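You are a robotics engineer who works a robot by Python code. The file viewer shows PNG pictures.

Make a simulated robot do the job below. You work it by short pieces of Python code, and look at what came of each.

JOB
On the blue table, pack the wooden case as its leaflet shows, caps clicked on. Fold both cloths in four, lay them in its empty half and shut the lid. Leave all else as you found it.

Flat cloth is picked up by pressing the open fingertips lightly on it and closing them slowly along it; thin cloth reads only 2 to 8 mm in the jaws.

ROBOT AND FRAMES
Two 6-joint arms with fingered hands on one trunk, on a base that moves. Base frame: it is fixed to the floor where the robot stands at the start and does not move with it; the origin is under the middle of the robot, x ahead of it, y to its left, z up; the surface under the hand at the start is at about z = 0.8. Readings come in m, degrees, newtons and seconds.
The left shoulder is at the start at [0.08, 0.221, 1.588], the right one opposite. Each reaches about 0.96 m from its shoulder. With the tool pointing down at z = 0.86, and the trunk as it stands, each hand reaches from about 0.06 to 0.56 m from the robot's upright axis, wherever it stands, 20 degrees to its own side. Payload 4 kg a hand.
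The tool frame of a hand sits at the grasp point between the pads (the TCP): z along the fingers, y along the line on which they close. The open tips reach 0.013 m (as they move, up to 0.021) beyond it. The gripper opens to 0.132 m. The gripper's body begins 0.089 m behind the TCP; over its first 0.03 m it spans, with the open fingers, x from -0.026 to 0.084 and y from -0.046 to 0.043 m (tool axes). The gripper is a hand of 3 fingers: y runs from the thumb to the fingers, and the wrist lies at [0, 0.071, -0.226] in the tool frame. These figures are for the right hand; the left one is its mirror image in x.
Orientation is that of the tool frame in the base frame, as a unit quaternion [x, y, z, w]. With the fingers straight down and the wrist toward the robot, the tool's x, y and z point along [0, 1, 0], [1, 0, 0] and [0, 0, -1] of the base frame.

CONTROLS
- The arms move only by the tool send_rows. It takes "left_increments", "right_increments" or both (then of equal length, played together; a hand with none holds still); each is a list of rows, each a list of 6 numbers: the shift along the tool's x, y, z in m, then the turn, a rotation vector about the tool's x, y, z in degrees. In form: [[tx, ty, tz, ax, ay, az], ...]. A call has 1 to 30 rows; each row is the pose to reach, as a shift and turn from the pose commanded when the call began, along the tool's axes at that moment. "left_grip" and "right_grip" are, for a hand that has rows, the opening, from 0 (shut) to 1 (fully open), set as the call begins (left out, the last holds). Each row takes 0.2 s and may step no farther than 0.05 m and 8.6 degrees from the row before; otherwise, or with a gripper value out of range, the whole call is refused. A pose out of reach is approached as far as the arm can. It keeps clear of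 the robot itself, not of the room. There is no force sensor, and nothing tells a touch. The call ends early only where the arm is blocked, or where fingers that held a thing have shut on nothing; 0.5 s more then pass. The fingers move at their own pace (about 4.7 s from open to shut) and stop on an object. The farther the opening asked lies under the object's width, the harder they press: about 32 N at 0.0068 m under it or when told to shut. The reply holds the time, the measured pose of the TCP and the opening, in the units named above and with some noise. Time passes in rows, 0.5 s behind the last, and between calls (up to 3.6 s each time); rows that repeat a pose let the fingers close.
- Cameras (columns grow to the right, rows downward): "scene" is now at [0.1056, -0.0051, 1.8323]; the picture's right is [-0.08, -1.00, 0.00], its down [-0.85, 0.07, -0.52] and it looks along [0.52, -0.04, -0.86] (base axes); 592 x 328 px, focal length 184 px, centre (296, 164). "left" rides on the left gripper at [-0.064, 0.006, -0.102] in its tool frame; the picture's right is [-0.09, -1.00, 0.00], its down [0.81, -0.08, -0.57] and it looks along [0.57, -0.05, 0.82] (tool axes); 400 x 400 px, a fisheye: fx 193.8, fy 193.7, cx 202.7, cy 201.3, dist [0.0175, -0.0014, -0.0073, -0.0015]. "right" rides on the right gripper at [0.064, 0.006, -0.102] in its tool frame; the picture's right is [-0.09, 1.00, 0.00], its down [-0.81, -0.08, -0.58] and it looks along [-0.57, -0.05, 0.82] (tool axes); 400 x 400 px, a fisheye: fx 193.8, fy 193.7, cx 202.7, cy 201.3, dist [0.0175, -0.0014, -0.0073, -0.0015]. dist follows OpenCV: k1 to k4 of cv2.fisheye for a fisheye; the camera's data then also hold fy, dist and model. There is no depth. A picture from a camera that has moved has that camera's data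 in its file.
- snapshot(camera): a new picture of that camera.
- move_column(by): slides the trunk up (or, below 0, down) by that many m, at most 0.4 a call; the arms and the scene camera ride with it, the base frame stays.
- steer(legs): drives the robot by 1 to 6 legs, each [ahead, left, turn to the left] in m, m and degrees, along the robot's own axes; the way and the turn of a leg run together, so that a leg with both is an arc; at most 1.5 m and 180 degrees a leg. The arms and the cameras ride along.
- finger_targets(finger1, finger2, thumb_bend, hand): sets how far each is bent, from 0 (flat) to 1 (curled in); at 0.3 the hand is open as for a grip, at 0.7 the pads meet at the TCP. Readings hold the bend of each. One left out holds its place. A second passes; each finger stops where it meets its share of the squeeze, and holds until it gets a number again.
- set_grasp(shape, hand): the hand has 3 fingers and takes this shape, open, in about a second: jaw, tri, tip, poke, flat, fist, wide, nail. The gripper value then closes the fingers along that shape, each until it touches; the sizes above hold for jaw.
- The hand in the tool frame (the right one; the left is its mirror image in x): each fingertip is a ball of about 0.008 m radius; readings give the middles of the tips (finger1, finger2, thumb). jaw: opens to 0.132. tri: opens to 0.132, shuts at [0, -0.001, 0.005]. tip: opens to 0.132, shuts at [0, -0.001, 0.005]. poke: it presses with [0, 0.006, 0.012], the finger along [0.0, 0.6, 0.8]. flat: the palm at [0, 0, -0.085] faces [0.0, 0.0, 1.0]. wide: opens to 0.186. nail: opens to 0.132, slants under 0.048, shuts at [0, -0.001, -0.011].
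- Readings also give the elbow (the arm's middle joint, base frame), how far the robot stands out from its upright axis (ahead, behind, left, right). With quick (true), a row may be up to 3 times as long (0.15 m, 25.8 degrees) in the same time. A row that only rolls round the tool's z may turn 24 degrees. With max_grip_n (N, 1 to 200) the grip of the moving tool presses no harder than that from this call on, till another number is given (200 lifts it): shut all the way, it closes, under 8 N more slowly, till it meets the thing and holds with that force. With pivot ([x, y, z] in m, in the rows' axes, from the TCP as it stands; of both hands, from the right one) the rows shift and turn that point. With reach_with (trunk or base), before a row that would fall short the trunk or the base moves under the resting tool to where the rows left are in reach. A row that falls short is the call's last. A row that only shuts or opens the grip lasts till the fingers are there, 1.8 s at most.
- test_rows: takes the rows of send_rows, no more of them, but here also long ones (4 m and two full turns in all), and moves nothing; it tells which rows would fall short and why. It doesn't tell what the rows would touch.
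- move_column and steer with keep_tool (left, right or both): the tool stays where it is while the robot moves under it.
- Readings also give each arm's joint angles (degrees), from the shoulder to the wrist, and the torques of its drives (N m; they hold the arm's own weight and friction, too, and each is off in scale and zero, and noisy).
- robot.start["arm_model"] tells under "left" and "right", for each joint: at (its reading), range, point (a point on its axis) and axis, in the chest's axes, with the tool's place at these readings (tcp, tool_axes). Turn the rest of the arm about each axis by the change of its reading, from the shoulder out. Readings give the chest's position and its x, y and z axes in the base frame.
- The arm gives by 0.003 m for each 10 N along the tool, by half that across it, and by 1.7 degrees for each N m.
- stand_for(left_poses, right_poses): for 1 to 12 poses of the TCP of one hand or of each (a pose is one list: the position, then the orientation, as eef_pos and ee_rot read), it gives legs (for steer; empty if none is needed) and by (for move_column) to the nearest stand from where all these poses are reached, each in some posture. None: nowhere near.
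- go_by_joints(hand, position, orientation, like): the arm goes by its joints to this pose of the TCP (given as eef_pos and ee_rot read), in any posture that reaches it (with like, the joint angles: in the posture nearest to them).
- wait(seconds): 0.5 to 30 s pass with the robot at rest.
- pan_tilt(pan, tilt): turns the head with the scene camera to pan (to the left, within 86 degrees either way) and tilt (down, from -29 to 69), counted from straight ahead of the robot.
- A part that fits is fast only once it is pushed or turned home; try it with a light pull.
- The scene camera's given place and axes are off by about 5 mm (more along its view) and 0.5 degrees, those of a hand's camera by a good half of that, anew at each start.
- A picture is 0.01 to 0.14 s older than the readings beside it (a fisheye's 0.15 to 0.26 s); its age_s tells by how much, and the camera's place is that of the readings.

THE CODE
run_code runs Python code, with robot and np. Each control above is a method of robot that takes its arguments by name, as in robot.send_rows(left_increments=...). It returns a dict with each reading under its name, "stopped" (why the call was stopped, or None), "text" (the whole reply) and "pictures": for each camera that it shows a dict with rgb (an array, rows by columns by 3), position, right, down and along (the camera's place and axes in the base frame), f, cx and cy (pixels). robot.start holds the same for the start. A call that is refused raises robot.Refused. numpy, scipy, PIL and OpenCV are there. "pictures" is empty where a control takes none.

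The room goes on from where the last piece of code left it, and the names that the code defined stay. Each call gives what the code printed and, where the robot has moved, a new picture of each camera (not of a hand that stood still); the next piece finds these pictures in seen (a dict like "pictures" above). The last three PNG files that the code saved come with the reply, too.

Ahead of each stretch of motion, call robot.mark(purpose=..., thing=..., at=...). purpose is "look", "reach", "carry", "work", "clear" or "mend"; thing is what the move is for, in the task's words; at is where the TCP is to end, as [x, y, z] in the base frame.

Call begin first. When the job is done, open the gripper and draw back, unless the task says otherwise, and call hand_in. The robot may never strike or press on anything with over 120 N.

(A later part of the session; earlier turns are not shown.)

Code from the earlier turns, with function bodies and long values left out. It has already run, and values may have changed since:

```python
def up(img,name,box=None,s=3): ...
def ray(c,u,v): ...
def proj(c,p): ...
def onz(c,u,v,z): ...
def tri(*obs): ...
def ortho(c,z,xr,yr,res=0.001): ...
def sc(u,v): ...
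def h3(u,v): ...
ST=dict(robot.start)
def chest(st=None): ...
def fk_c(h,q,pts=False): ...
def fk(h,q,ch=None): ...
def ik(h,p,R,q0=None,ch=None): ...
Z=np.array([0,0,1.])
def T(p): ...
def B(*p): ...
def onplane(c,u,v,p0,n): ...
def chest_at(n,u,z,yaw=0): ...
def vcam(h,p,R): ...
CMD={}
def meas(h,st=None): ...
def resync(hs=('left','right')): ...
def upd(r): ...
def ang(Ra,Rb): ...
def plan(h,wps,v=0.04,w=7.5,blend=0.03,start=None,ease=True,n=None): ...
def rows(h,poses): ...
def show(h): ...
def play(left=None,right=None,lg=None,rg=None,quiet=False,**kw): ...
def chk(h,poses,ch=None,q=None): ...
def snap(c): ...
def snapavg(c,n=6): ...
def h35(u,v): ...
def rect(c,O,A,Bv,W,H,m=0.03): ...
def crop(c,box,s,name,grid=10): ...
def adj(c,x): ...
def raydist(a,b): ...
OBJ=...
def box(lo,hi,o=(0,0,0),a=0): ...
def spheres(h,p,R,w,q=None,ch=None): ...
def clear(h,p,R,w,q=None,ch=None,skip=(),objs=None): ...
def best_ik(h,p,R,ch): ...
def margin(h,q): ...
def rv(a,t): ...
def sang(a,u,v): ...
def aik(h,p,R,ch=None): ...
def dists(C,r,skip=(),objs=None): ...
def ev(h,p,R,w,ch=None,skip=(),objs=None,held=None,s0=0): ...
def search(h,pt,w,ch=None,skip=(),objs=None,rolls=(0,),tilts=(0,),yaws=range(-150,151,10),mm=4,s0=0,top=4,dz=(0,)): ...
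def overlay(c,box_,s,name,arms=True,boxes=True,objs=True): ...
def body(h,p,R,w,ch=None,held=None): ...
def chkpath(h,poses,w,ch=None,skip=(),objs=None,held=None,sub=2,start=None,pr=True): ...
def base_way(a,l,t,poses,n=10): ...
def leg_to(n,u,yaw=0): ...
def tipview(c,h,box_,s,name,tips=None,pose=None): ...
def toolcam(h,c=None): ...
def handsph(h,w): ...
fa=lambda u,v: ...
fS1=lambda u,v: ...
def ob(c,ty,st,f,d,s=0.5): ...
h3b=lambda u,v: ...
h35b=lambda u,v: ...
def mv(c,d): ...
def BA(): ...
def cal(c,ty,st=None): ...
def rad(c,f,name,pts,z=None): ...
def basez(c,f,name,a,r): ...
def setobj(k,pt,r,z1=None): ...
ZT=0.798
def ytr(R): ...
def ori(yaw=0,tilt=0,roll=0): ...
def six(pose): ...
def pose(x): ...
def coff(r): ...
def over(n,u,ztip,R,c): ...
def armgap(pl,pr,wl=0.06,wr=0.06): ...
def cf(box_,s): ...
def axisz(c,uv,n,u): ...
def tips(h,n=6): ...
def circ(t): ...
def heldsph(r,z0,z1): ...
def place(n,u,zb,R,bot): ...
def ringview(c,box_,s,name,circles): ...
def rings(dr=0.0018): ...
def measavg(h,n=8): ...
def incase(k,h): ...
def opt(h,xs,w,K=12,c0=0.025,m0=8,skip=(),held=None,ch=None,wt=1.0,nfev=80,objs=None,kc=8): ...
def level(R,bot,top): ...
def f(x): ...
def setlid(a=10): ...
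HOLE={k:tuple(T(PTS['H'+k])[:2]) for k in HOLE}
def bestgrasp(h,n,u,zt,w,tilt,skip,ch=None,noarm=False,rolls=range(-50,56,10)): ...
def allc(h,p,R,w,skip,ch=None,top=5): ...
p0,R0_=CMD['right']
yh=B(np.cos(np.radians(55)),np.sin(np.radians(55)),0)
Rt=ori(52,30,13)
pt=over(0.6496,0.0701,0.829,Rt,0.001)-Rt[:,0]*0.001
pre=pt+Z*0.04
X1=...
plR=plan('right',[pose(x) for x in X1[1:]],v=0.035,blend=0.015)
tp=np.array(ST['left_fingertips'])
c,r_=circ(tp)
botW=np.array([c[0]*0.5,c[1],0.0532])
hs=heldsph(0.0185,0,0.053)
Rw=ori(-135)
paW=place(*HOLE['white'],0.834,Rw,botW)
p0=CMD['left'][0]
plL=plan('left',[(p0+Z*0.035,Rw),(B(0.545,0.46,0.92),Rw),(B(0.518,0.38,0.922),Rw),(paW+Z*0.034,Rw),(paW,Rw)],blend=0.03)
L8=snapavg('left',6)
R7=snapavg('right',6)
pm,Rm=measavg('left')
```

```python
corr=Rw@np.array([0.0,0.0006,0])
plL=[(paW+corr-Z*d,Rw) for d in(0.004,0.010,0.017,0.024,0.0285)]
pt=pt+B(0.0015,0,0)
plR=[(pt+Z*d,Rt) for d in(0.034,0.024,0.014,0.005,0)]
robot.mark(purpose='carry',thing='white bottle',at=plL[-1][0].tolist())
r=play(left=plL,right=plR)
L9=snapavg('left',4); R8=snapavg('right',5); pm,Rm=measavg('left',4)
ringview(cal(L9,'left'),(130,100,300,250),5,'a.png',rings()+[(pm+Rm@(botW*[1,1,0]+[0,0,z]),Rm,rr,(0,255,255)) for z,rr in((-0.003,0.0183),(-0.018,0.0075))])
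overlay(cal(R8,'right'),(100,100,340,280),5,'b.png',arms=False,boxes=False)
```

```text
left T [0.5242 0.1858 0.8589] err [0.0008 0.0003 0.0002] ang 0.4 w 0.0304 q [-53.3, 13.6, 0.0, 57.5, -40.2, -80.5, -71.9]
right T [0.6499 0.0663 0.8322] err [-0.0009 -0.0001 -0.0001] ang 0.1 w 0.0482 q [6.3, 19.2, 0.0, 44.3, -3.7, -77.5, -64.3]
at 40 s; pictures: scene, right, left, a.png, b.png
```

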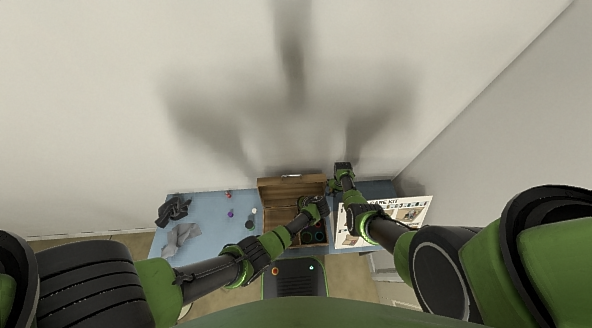

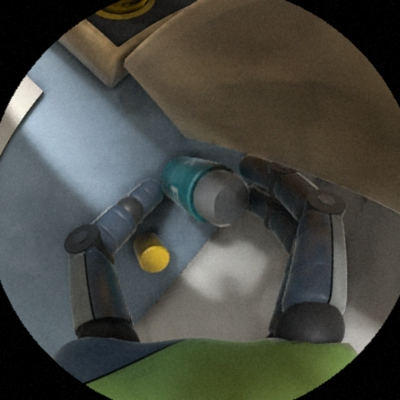

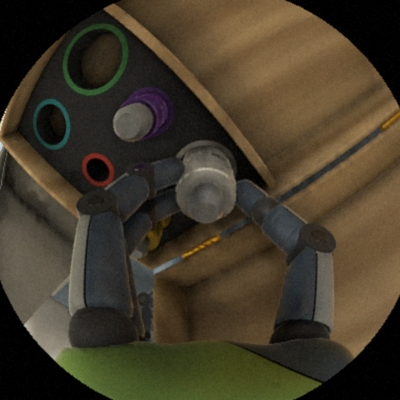

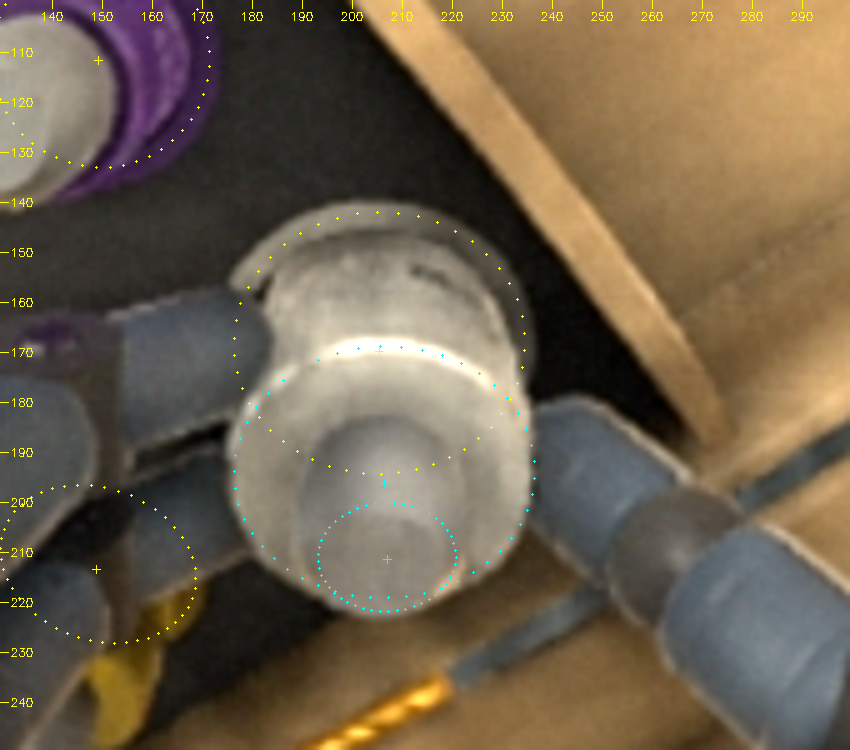

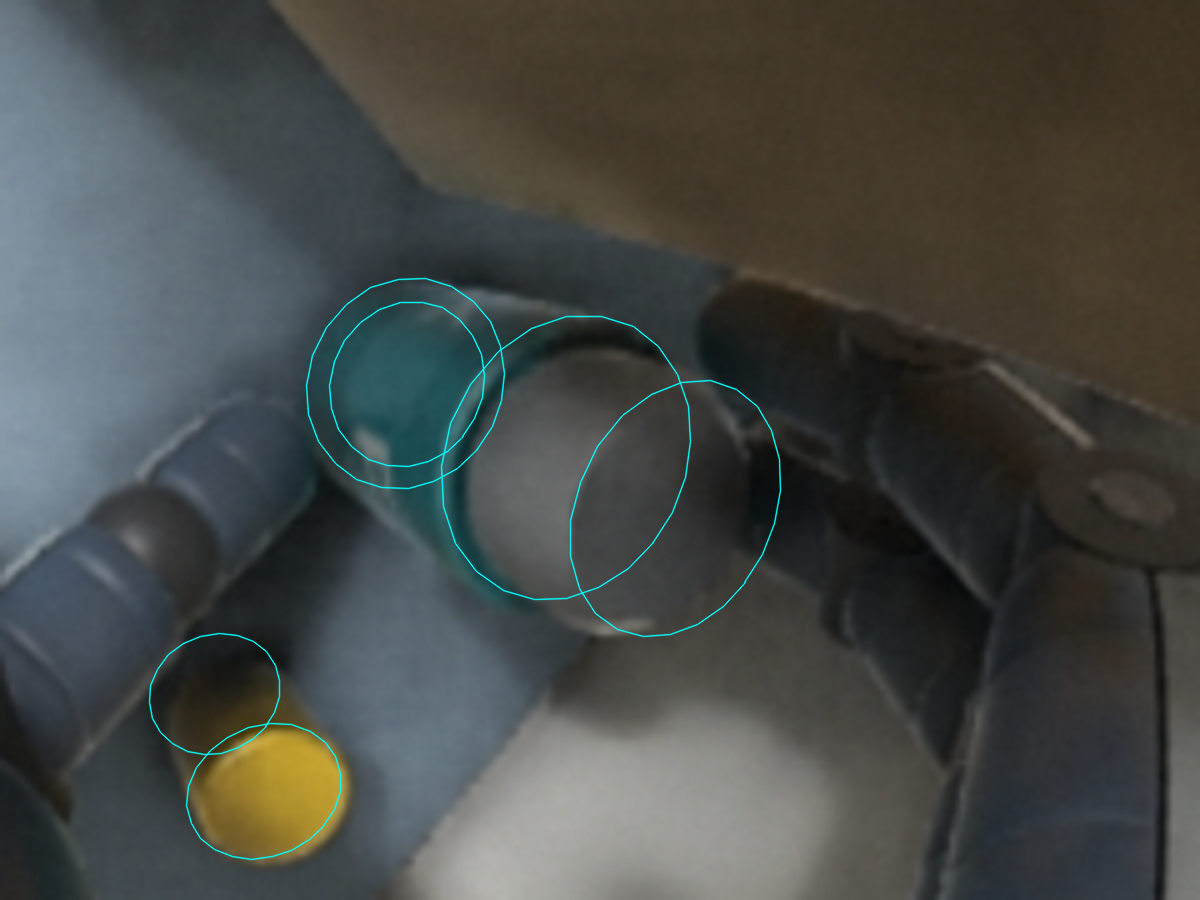

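```python
incase('white',0.071)
setobj('green','gtop',0.022)
OB2=dict(OBJ); OB2['teal']=[*HOLE['teal'],0.0166,0.805,0.872]; del OB2['tealneck']
print(search('left',(*HOLE['green'],0.8545),0.046,None,('green',),objs=OB2,yaws=range(-170,-80,5),dz=(0,0.04),top=6))
Rgr=ori(-128); pgr=over(*OBJ['green'][:2],0.8425,Rgr,coff(0.022)-0.001)-B(0.0004,0.0003,0)
p0,R0_=CMD['left']
plL=[(p0,R0_)]+plan('left',[(p0+Z*0.05,R0_),(pgr+Z*0.06,Rgr),(pgr+Z*0.035,Rgr)],blend=0.03)
chkpath('left',plL,0.04)
robot.mark(purpose='reach',thing='teal bottle',at=pt.tolist())
r=play(left=plL,right=[CMD['right']],lg=0.04/0.132,rg=0.0,max_grip_n=8)
print(ST['right_fingertips'])
R9=snapavg('right',5); L10=snapavg('left',5)
overlay(cal(R9,'right'),(100,100,340,280),5,'b.png',arms=False,boxes=False)
overlay(cal(L10,'left'),(60,40,340,280),4,'a.png',arms=False,boxes=False)
```

```text
[(2, 'teal', 2, 'm13', (-125, 0, 0)), (1, 'cfront', 7, 'm15', (-130, 0, 0)), (0, 'cfront', 7, 'm18', (-135, 0, 0)), (-1, 'teal', 2, 'm11', (-120, 0, 0)), (-1, 'cfront', 7, 'm21', (-140, 0, 0)), (-2, 'cfront', 7, 'm38', (-170, 0, 0))]
left 12 rows: m34/1white m31/1white m27/6white m27/18white m27/28white m29/55 m31/46 m33/47 m37/48 m41/45 m45/33 m46/20green
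left T [0.4836 0.4767 0.8827] err [0.0001 0.     0.0005] ang 0.3 w 0.0403 q [-16.3, -19.2, 0.0, 96.5, -40.9, -66.3, -98.8]
right T [0.6497 0.0663 0.8324] err [-0.0011 -0.0001  0.0001] ang 0.1 w 0.032 q [6.3, 19.3, 0.0, 44.2, -3.7, -77.4, -64.4]
[[0.0116, 0.0251, 0.0054], [-0.0115, 0.0219, 0.005], [-0.0004, -0.0249, 0.004]]
at 45 s; pictures: scene, right, left, b.png, a.png
```

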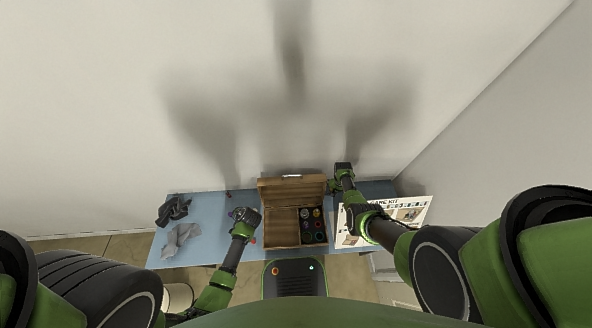

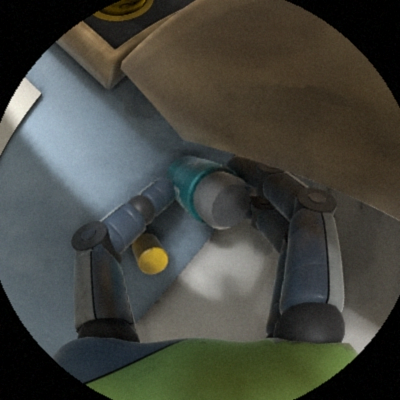

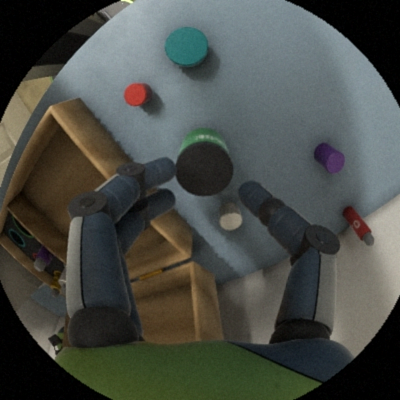

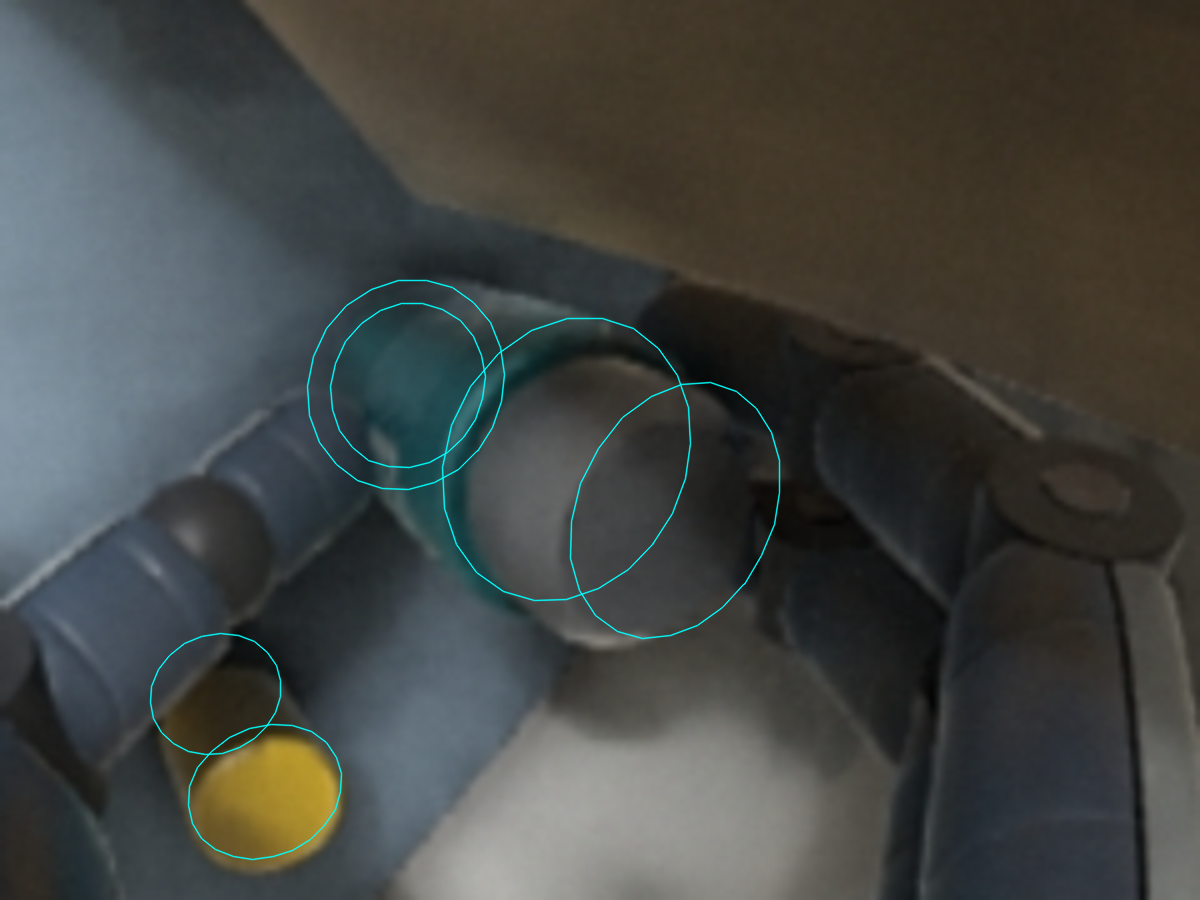

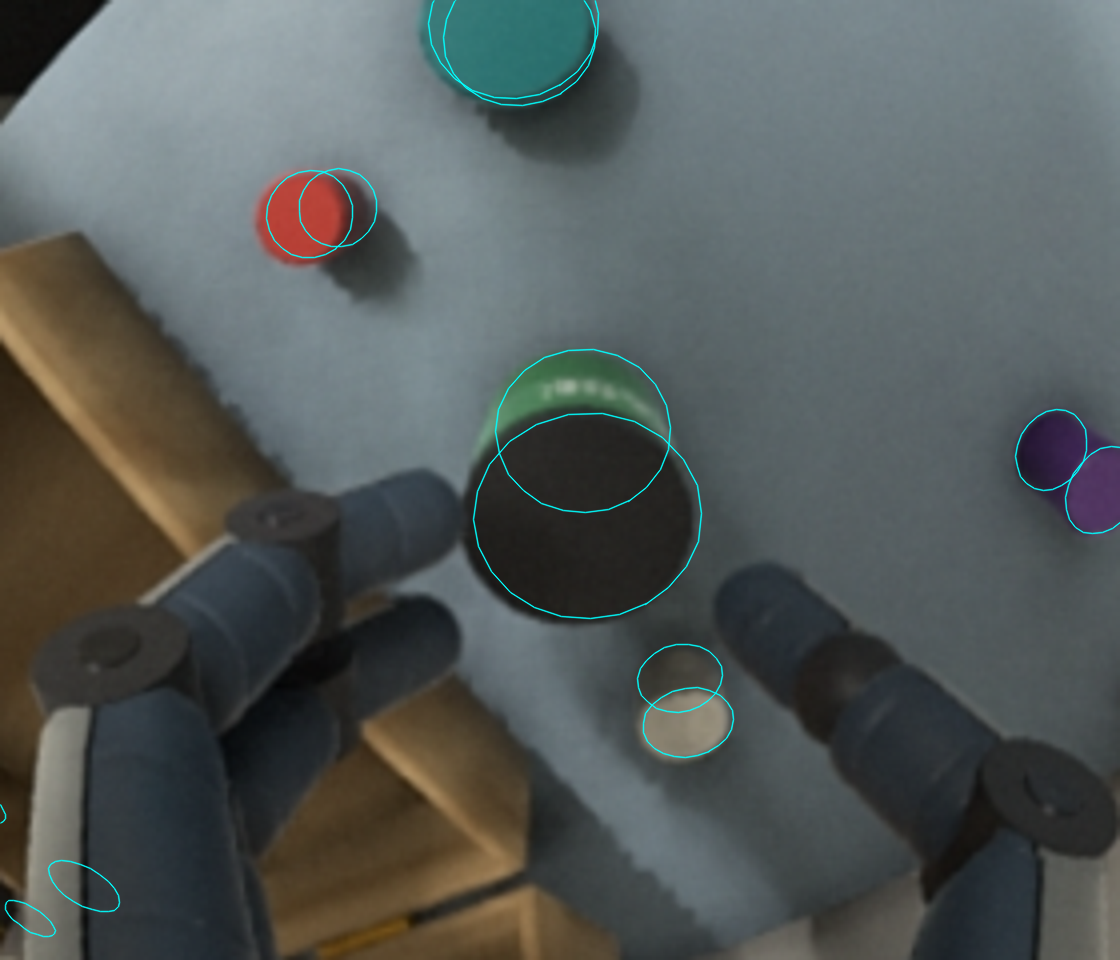

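```python
L10b=snapavg('left',5); print(np.abs(L10b['rgb'].astype(int)-L10['rgb']).mean(),L10b['age_s'],L10['position']-L10b['position'])
p0,R0_=CMD['right']; b0=B(0.6508,0.0692,ZT)
hsT=np.array([(*(R0_.T@(b0+Z*z-p0)),r_) for z,r_ in((0.018,0.0166),(0.032,0.0166),(0.052,0.0135))])
dest=(0.608,-0.056)
def sh(n,u,dz=0.0015,yaw=0):
    Rz=rv(Z,np.radians(yaw)); return (B(n,u,ZT+dz)+Rz@(p0-b0),Rz@R0_)
plR=plan('right',[sh(0.641,0.05),sh(0.62,0.025,yaw=3),sh(0.612,-0.01,yaw=6),sh(*dest,0.0,yaw=8)],v=0.022,blend=0.015)
chkpath('right',plR,0.032,skip=('teal','tealneck','table'),held=hsT)
print([ev('right',*x,0.032,None,('teal','tealneck','table'),None,hsT)[3] for x in plR])
```

```text
6.224210416666667 0.177 [0. 0. 0.]
right 8 rows: m37/12wall m36/9yello m36/8yello m36/7yello m37/8yello m38/18yello m39/27leaf m40/28leaf
[16, 38, 38, 7, 7, 7, 46, 46]
at 45 s; pictures: none, as the robot has not moved
```

```python
overlay(cal(L10b,'left'),(60,40,340,280),4,'a.png',arms=False,boxes=False)
plR=plan('right',[sh(0.636,0.052,0.003),sh(0.614,0.028,0.004,yaw=3),sh(0.607,-0.01,0.004,yaw=6),sh(*dest,0.0,yaw=8)],v=0.022,blend=0.015)
m,cm=chkpath('right',plR,0.032,skip=('teal','tealneck','table'),held=hsT)
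print([ev('right',*x,0.032,None,('teal','tealneck','table'),None,hsT)[3] for x in plR])
```

```text
right 8 rows: m37/11lidp m35/10lidp m35/13lidp m35/12yello m36/13yello m37/20yello m39/26leaf m40/28leaf
[4, 0, 38, 7, 7, 46, 46, 46]
at 45 s; pictures: a.png
```

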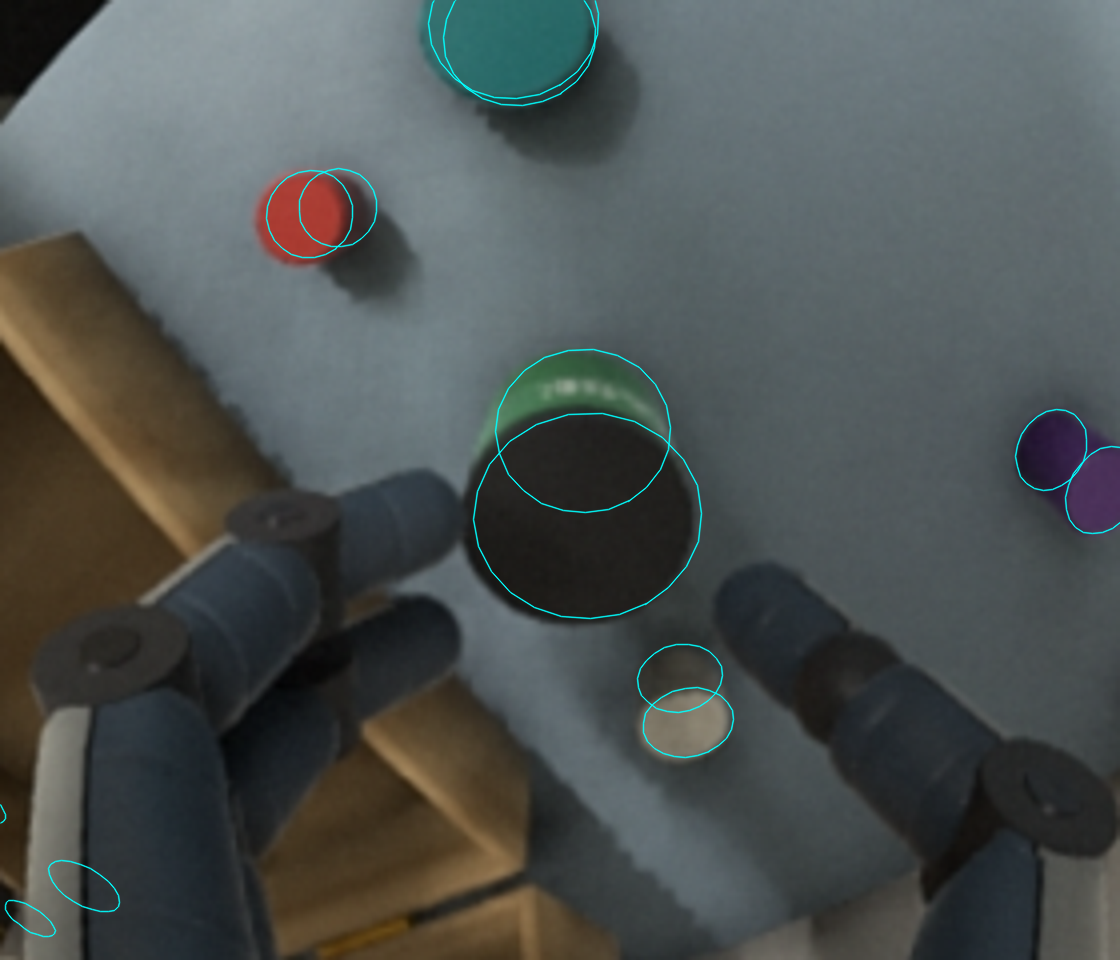

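```python
pgr=pgr+Rgr@np.array([0,0.001,0])
plL=[(pgr+Z*d,Rgr) for d in(0.035,0.035,0.035,0.03,0.02,0.01,0.003,0)]
robot.mark(purpose='carry',thing='teal bottle',at=plR[-1][0].tolist())
r=play(left=plL,right=plR,lg=0.06/0.132)
print(ST['right_fingertips'])
OBJ['teal'][:2]=dest; OBJ['tealneck'][:2]=dest
R10=snapavg('right',5); L11=snapavg('left',5)
overlay(cal(R10,'right'),(100,100,340,280),5,'b.png',arms=False,boxes=False)
overlay(cal(L11,'left'),(120,110,300,260),5,'a.png',arms=False,boxes=False)
```

```text
left T [0.4831 0.4755 0.8477] err [ 0.0002 -0.0004  0.0005] ang 0.3 w 0.0597 q [-16.5, -17.1, 0.0, 88.7, -42.8, -62.1, -94.3]
right T [ 0.6079 -0.0598  0.8327] err [-0.0005 -0.0011  0.0004] ang 0.3 w 0.0317 q [22.8, 19.3, 0.0, 44.2, -9.3, -75.0, -86.9]
[[0.0121, 0.0245, 0.005], [-0.012, 0.0207, 0.0047], [-0.0004, -0.0249, 0.004]]
at 47 s; pictures: scene, right, left, b.png, a.png
```

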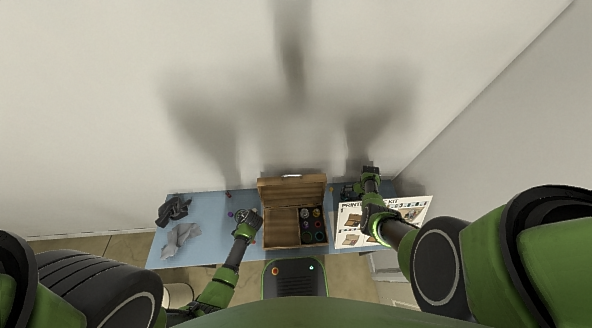

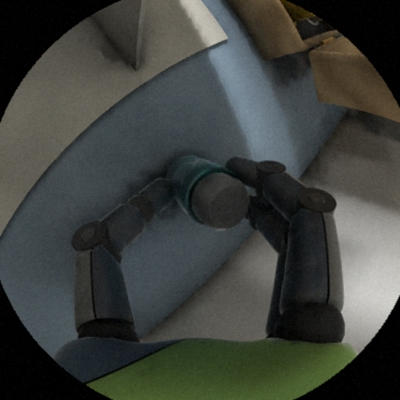

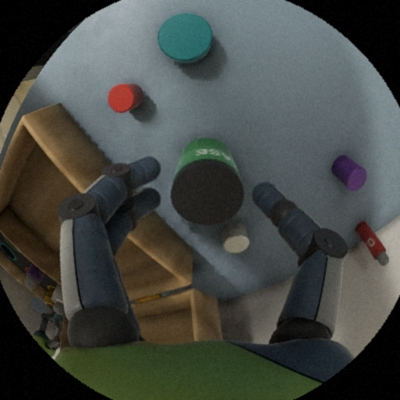

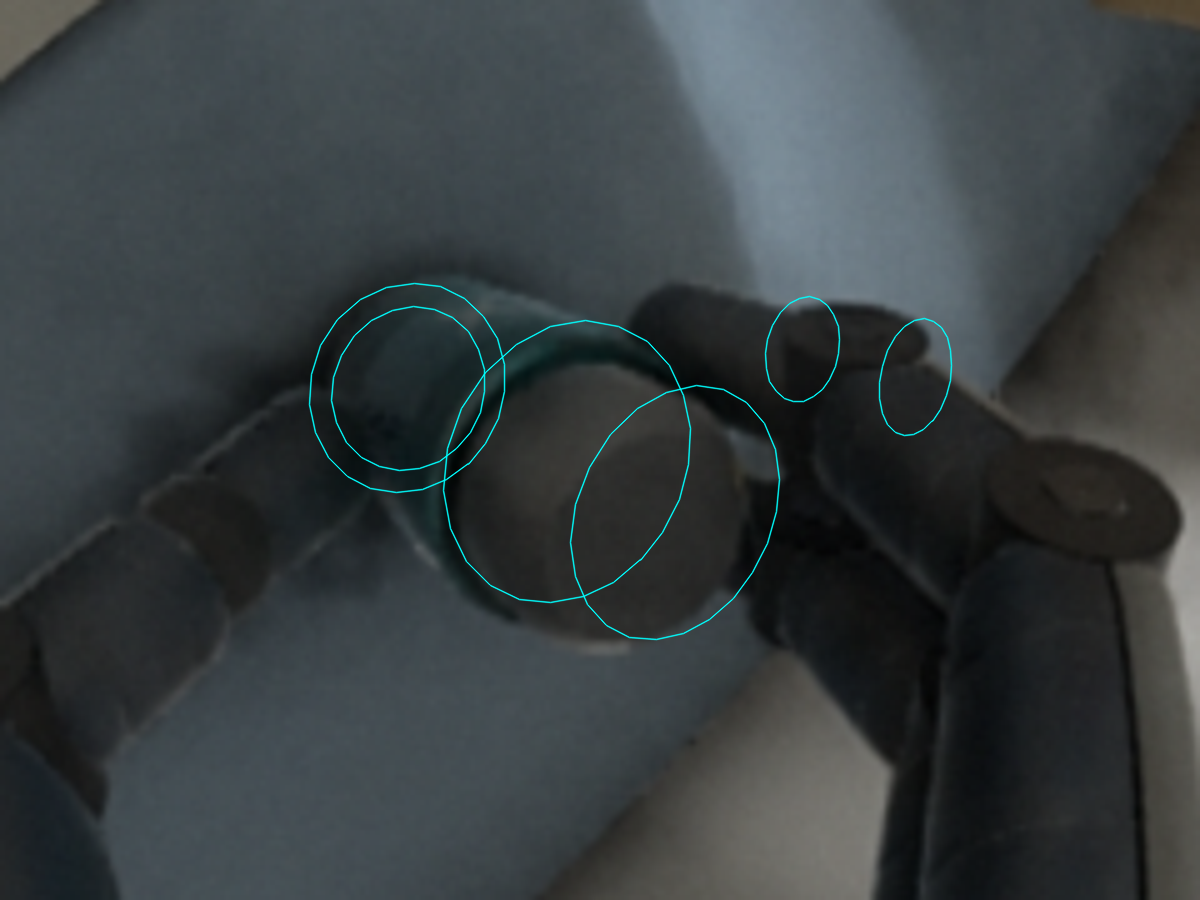

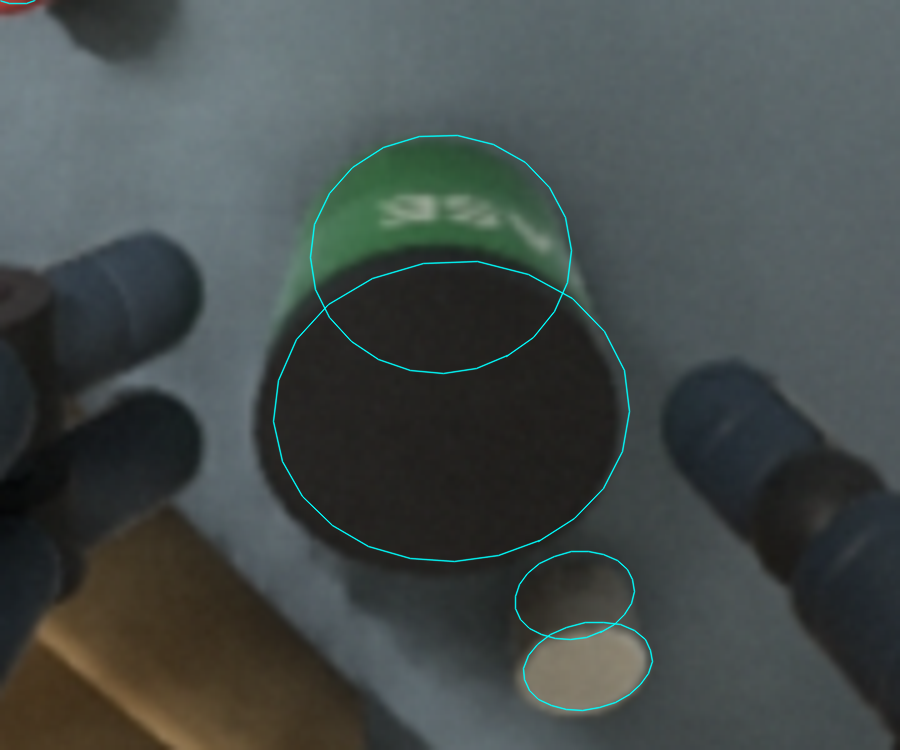

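```python
OBJ['teal'][:2]=OBJ['tealneck'][:2]=(0.6085,-0.0545)
Rv=ori(60); pv=over(0.6085,-0.0545,0.839,Rv,coff(0.0166))+B(0.0005,0.001,0)
p0,R0_=CMD['right']
plR=[(p0,R0_)]*4+plan('right',[(pv,Rv)],n=7)
chkpath('right',plR,0.054)
robot.mark(purpose='reach',thing='teal bottle',at=pv.tolist())
r=play(left=[CMD['left']],right=plR,lg=0.0,rg=0.056/0.132,max_grip_n=12)
print(ST['left_fingertips'])
R11=snapavg('right',6); L12=snapavg('left',5)
overlay(cal(R11,'right'),(120,110,300,260),6,'b.png',arms=False,boxes=False)
overlay(cal(L12,'left'),(120,110,300,260),5,'a.png',arms=False,boxes=False)
```

```text
right 11 rows: m40/4table m40/4table m40/4table m40/4table m39/5table m36/7teal m34/9teal m32/9teal m30/10teal m28/10teal m27/10teal
left T [0.4832 0.4757 0.8477] err [ 0.0004 -0.0002  0.0005] ang 0.3 w 0.038 q [-16.5, -17.1, 0.0, 88.7, -42.7, -62.1, -94.3]
right T [ 0.6082 -0.0554  0.844 ] err [-0.0003 -0.001   0.0003] ang 0.2 w 0.0558 q [5.3, 14.1, 0.0, 54.1, -35.7, -87.9, -57.4]
[[-0.0121, 0.0271, 0.005], [0.012, 0.0254, 0.0049], [0.0002, -0.0277, 0.0033]]
at 51 s; pictures: scene, right, left, b.png, a.png
```

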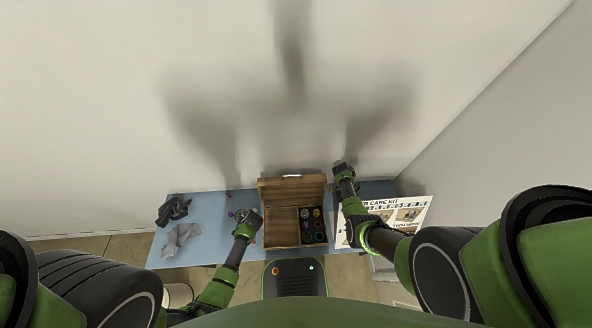

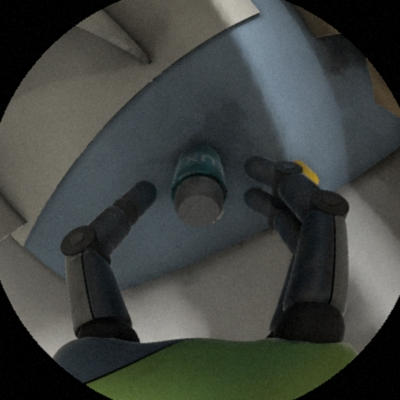

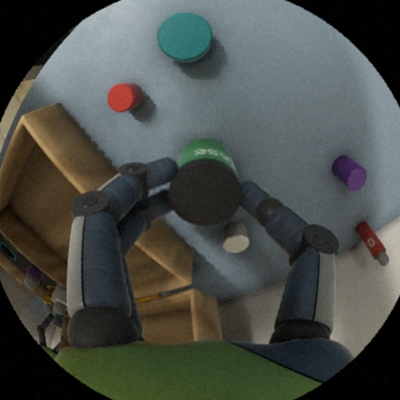

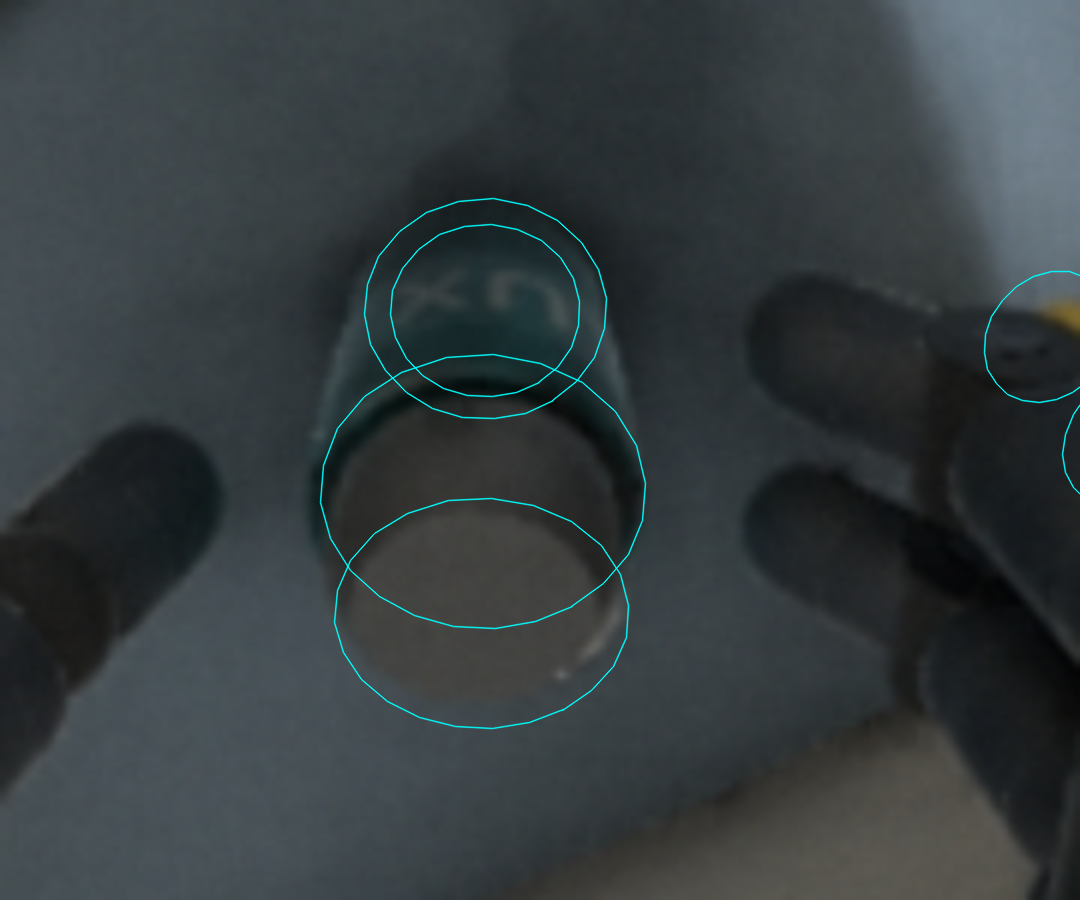

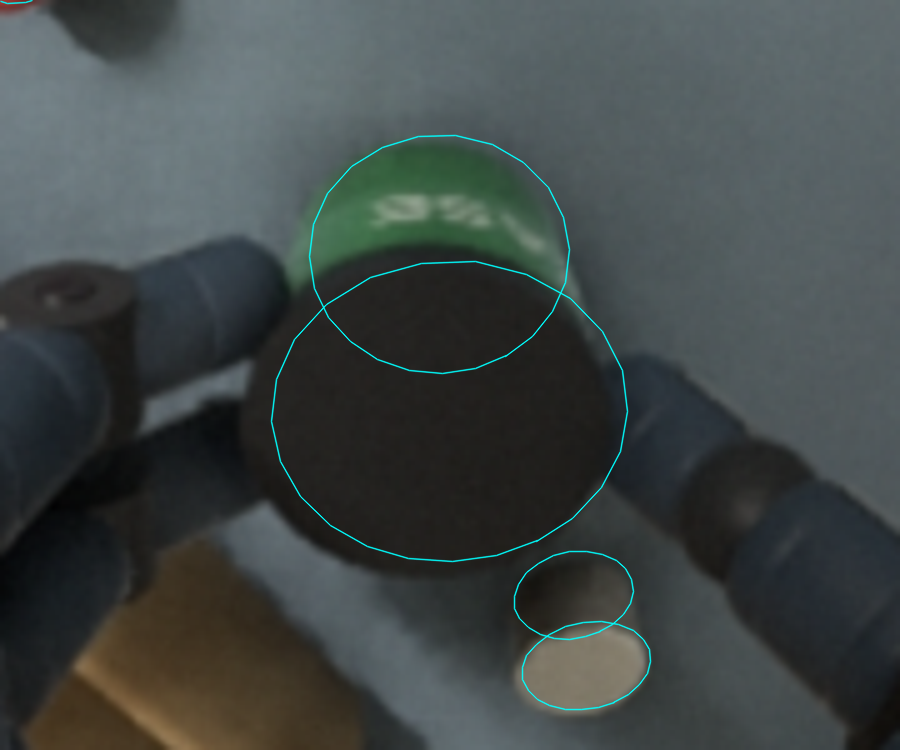

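```python
robot.mark(purpose='reach',thing='teal bottle',at=pv.tolist())
r=play(right=[CMD['right']],rg=0.0,max_grip_n=12)
tp=np.array(ST['right_fingertips']); print(tp,circ(tp))
del OBJ['tealneck']; OBJ['teal'][4]=0.865
print(search('right',(*HOLE['teal'],0.851),0.034,None,('teal',),yaws=range(-170,171,5),dz=(0,0.03,0.06),top=12,mm=3))
R12=snapavg('right',6); pm,Rm=meas('right'); c=circ(tp)[0]; botT=np.array([c[0],c[1],0.0455])
def axview(c,h,box_,s,name,bot,top,circs,extra=(),pm=None):
    p,R=pm or meas(h); bot=np.array(bot);top=np.array(top)
    return ringview(c,box_,s,name,list(extra)+[(p+R@(bot+(top-bot)*(z-bot[2])/(top[2]-bot[2])),R,rr,(0,255,255)) for z,rr in circs])
axview(cal(R12,'right'),'right',(140,120,280,250),7,'a.png',botT,botT*[1,1,0]+[0,0,-0.021],((0.0455,0.0166),(-0.0015,0.0166),(-0.021,0.011)))
```

```text
right T [ 0.6079 -0.0554  0.8436] err [-0.0005 -0.001  -0.0001] ang 0.2 w 0.0281 q [5.3, 14.1, 0.0, 54.0, -35.7, -87.8, -57.5]
[[ 0.012   0.021   0.0047]
 [-0.0124  0.0207  0.0041]
 [-0.0003 -0.0227  0.0025]] (array([0.    , 0.0008]), np.float64(0.015485976836226191))
[(4, 'cfront', 0, 'm28', (125, 0, 0)), (3, 'cright', 14, 'm25', (120, 0, 0)), (3, 'cfront', 0, 'm32', (130, 0, 0)), (2, 'cright', 14, 'm22', (115, 0, 0)), (2, 'cfront', 0, 'm35', (135, 0, 0)), (1, 'cright', 14, 'm19', (110, 0, 0)), (1, 'cright', 14, 'm16', (105, 0, 0)), (1, 'cfront', 0, 'm38', (140, 0, 0)), (1, 'cfront', 0, 'm37', (145, 0, 0)), (1, 'cfront', 0, 'm33', (170, 0, 0)), (1, 'cfront', 0, 'm33', (165, 0, 0)), (0, 'cright', 14, 'm8', (90, 0, 0))]
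at 52 s; pictures: scene, right, a.png
```

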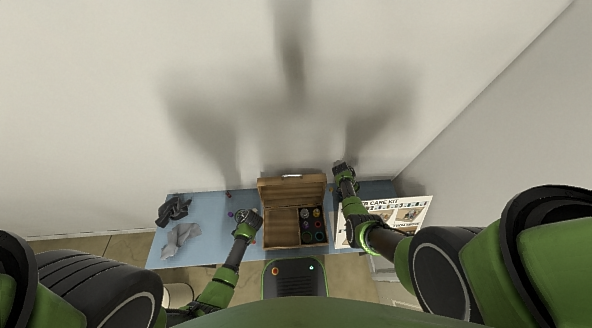

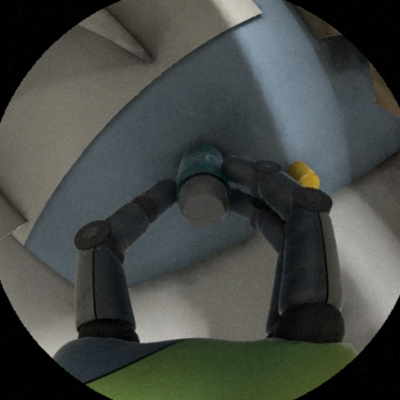

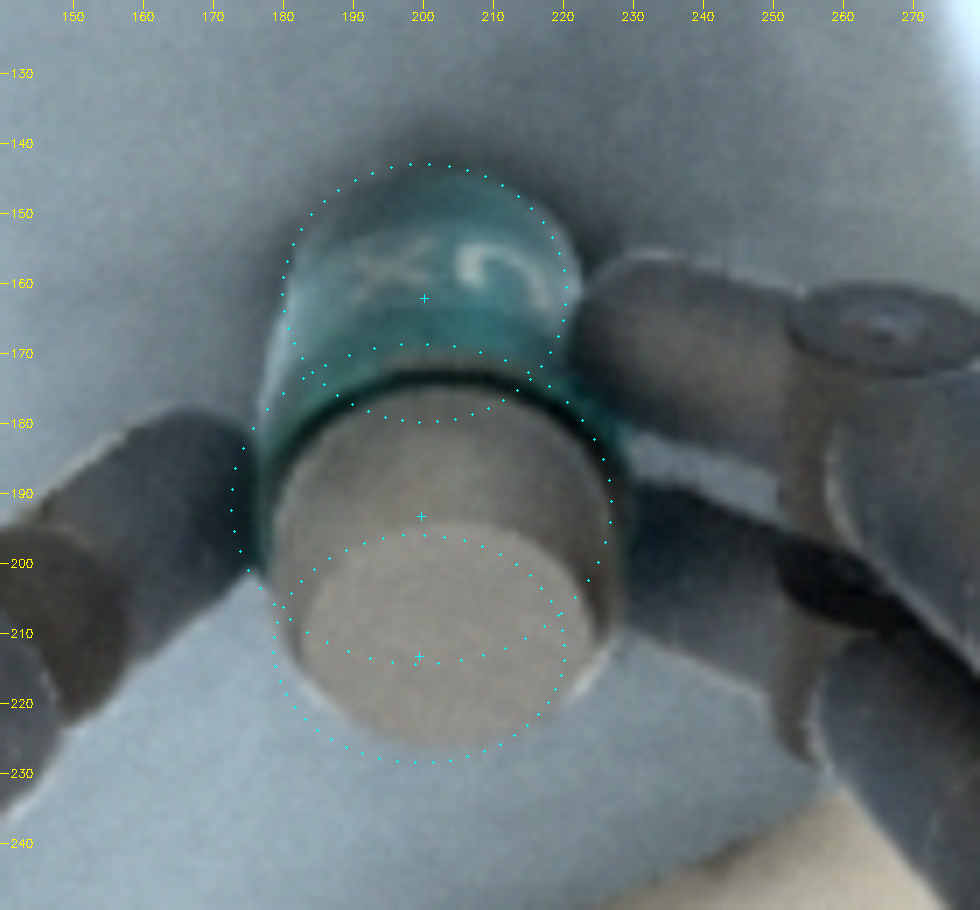

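```python
botT=np.array([0,0.0018,0.0455]); topT=np.array([0.0002,0.0026,-0.018])
Rth=level(ori(124),botT,topT); paT=place(*HOLE['teal'],0.834,Rth,botT)+B(0.001,0.0003,0)
p0,R0_=CMD['right']; hs=heldsph(0.0166,0,0.0455)
X=opt('right',[six((p0+Z*0.02,R0_)),[0.57,-0.02,0.89,95,-6,0],[0.54,0.04,0.875,105,-20,7],[0.52,0.09,0.93,110,-15,3],[0.46,0.12,0.92,118,-3,0],six((paT+Z*0.022,Rth))],0.028,K=12,c0=0.021,skip=('teal',),held=hs,wt=1.5,nfev=150); print(X.round(3))
plR=plan('right',[pose(x) for x in X]+[(paT+Z*0.002,Rth)],v=0.03,blend=0.02)+[(paT,Rth)]
chkpath('right',plR,0.028,skip=('teal',),held=hs)
m,cmin=chkpath('right',plR[1:-3],0.028,skip=('teal',),held=hs,start=plR[0],pr=False); print(m,cmin,min(armgap(CMD['left'],x) for x in plR))
if cmin>0.009 and m>3:
    robot.mark(purpose='carry',thing='teal bottle',at=(paT-Z*0.029).tolist())
    r=play(right=plR)
    R13=snapavg('right',6); print(ST['right_fingertips'])
    fR13=axview(cal(R13,'right'),'right',(130,100,330,270),7,'a.png',botT,topT,((0.0455,0.0166),(-0.0015,0.0166),(-0.018,0.011)),rings())
```

```text
[[  0.608  -0.054   0.864  60.     -0.      0.   ]
 [  0.594  -0.047   0.885  73.193  -1.348  -0.309]
 [  0.581  -0.036   0.896  85.435  -4.159  -0.336]
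 [  0.572  -0.021   0.893  95.769  -8.711   0.168]
 [  0.564  -0.007   0.881 103.599 -13.849   1.171]
 [  0.557   0.008   0.868 107.701 -18.648   2.697]
 [  0.55    0.026   0.866 106.532 -22.176   4.903]
 [  0.544   0.043   0.881 103.342 -23.076   6.819]
 [  0.531   0.057   0.899 103.769 -21.496   7.344]
 [  0.512   0.073   0.912 107.035 -18.385   6.914]
 [  0.49    0.092   0.915 111.773 -14.379   5.891]
 [  0.465   0.108   0.913 116.867  -9.791   4.427]
 [  0.438   0.119   0.907 121.319  -4.758   2.551]
 [  0.407   0.118   0.901 123.999   0.722   0.18 ]]
right 19 rows: m24/0table m24/15table m24/20lidr m26/18lidr m28/17lidr m30/19lidr m32/17leaf m33/18leaf m29/16leaf m20/13leaf m16/16leaf m15/17yello m15/19crigh m17/18crigh m21/20crigh m25/15leaf m29/13leaf m31/3foam m32/1foam
15.2 0.0131 0.113
right T [0.4062 0.1177 0.8806] err [-0.001  -0.0003  0.0011] ang 0.1 w 0.0277 q [-39.3, -24.1, 0.0, 99.7, -39.4, -82.3, -76.6]
[[0.012, 0.021, 0.0047], [-0.0124, 0.0207, 0.0041], [-0.0002, -0.0209, 0.0041]]
at 57 s; pictures: scene, right, a.png
```

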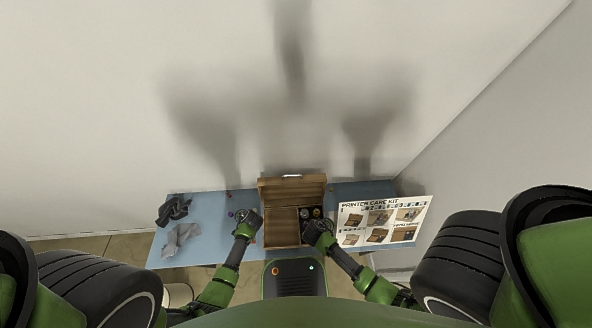

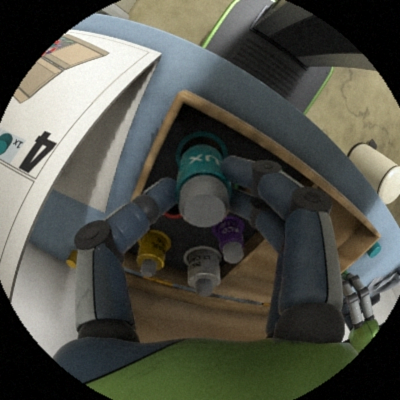

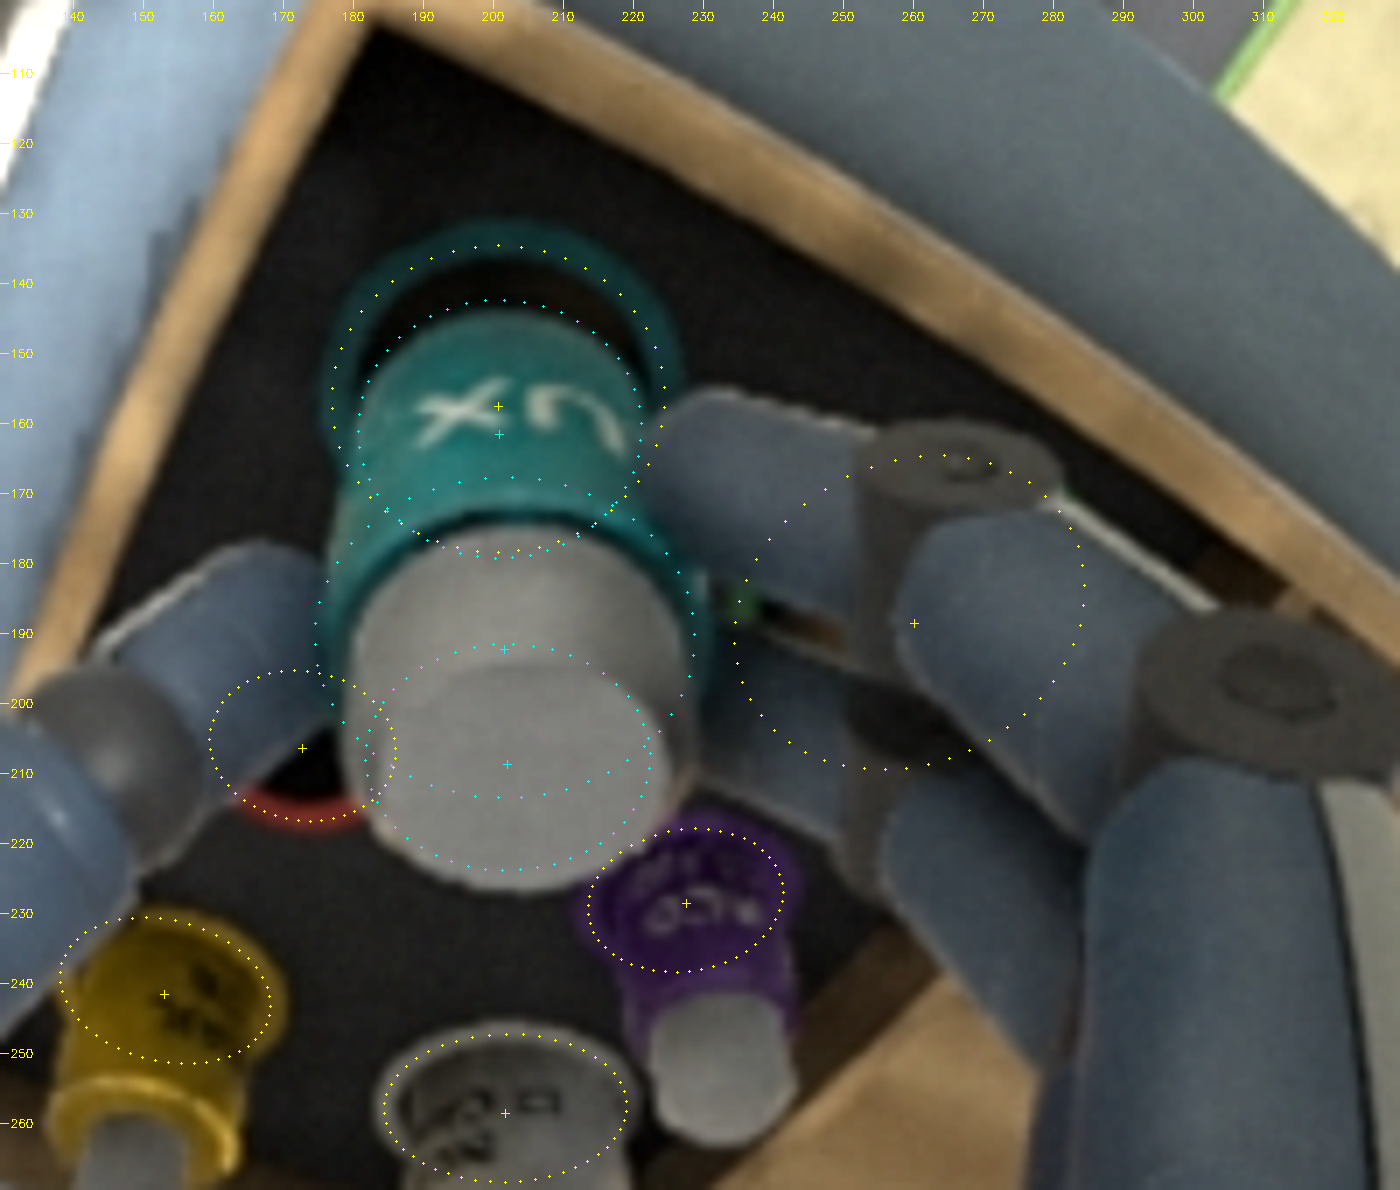

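```python
corr=Rth@np.array([0.0015,-0.0002,0])*[1,1,0]
plR=[(paT+corr-Z*d,Rth) for d in(0.003,0.008,0.015,0.022,0.027,0.029)]
robot.mark(purpose='carry',thing='teal bottle',at=plR[-1][0].tolist())
r=play(right=plR)
R14=snapavg('right',5); print(ST['right_fingertips'])
fR14=axview(cal(R14,'right'),'right',(130,100,330,270),5,'a.png',botT,topT,((-0.0015,0.0166),(-0.018,0.011)),rings())
```

```text
right T [0.4052 0.1166 0.8515] err [-0.0009 -0.0005  0.001 ] ang 0.1 w 0.0274 q [-39.3, -22.5, 0.0, 93.4, -39.9, -78.7, -73.6]
[[0.012, 0.021, 0.0047], [-0.0124, 0.0207, 0.0041], [-0.0003, -0.0221, 0.004]]
at 58 s; pictures: scene, right, a.png
```

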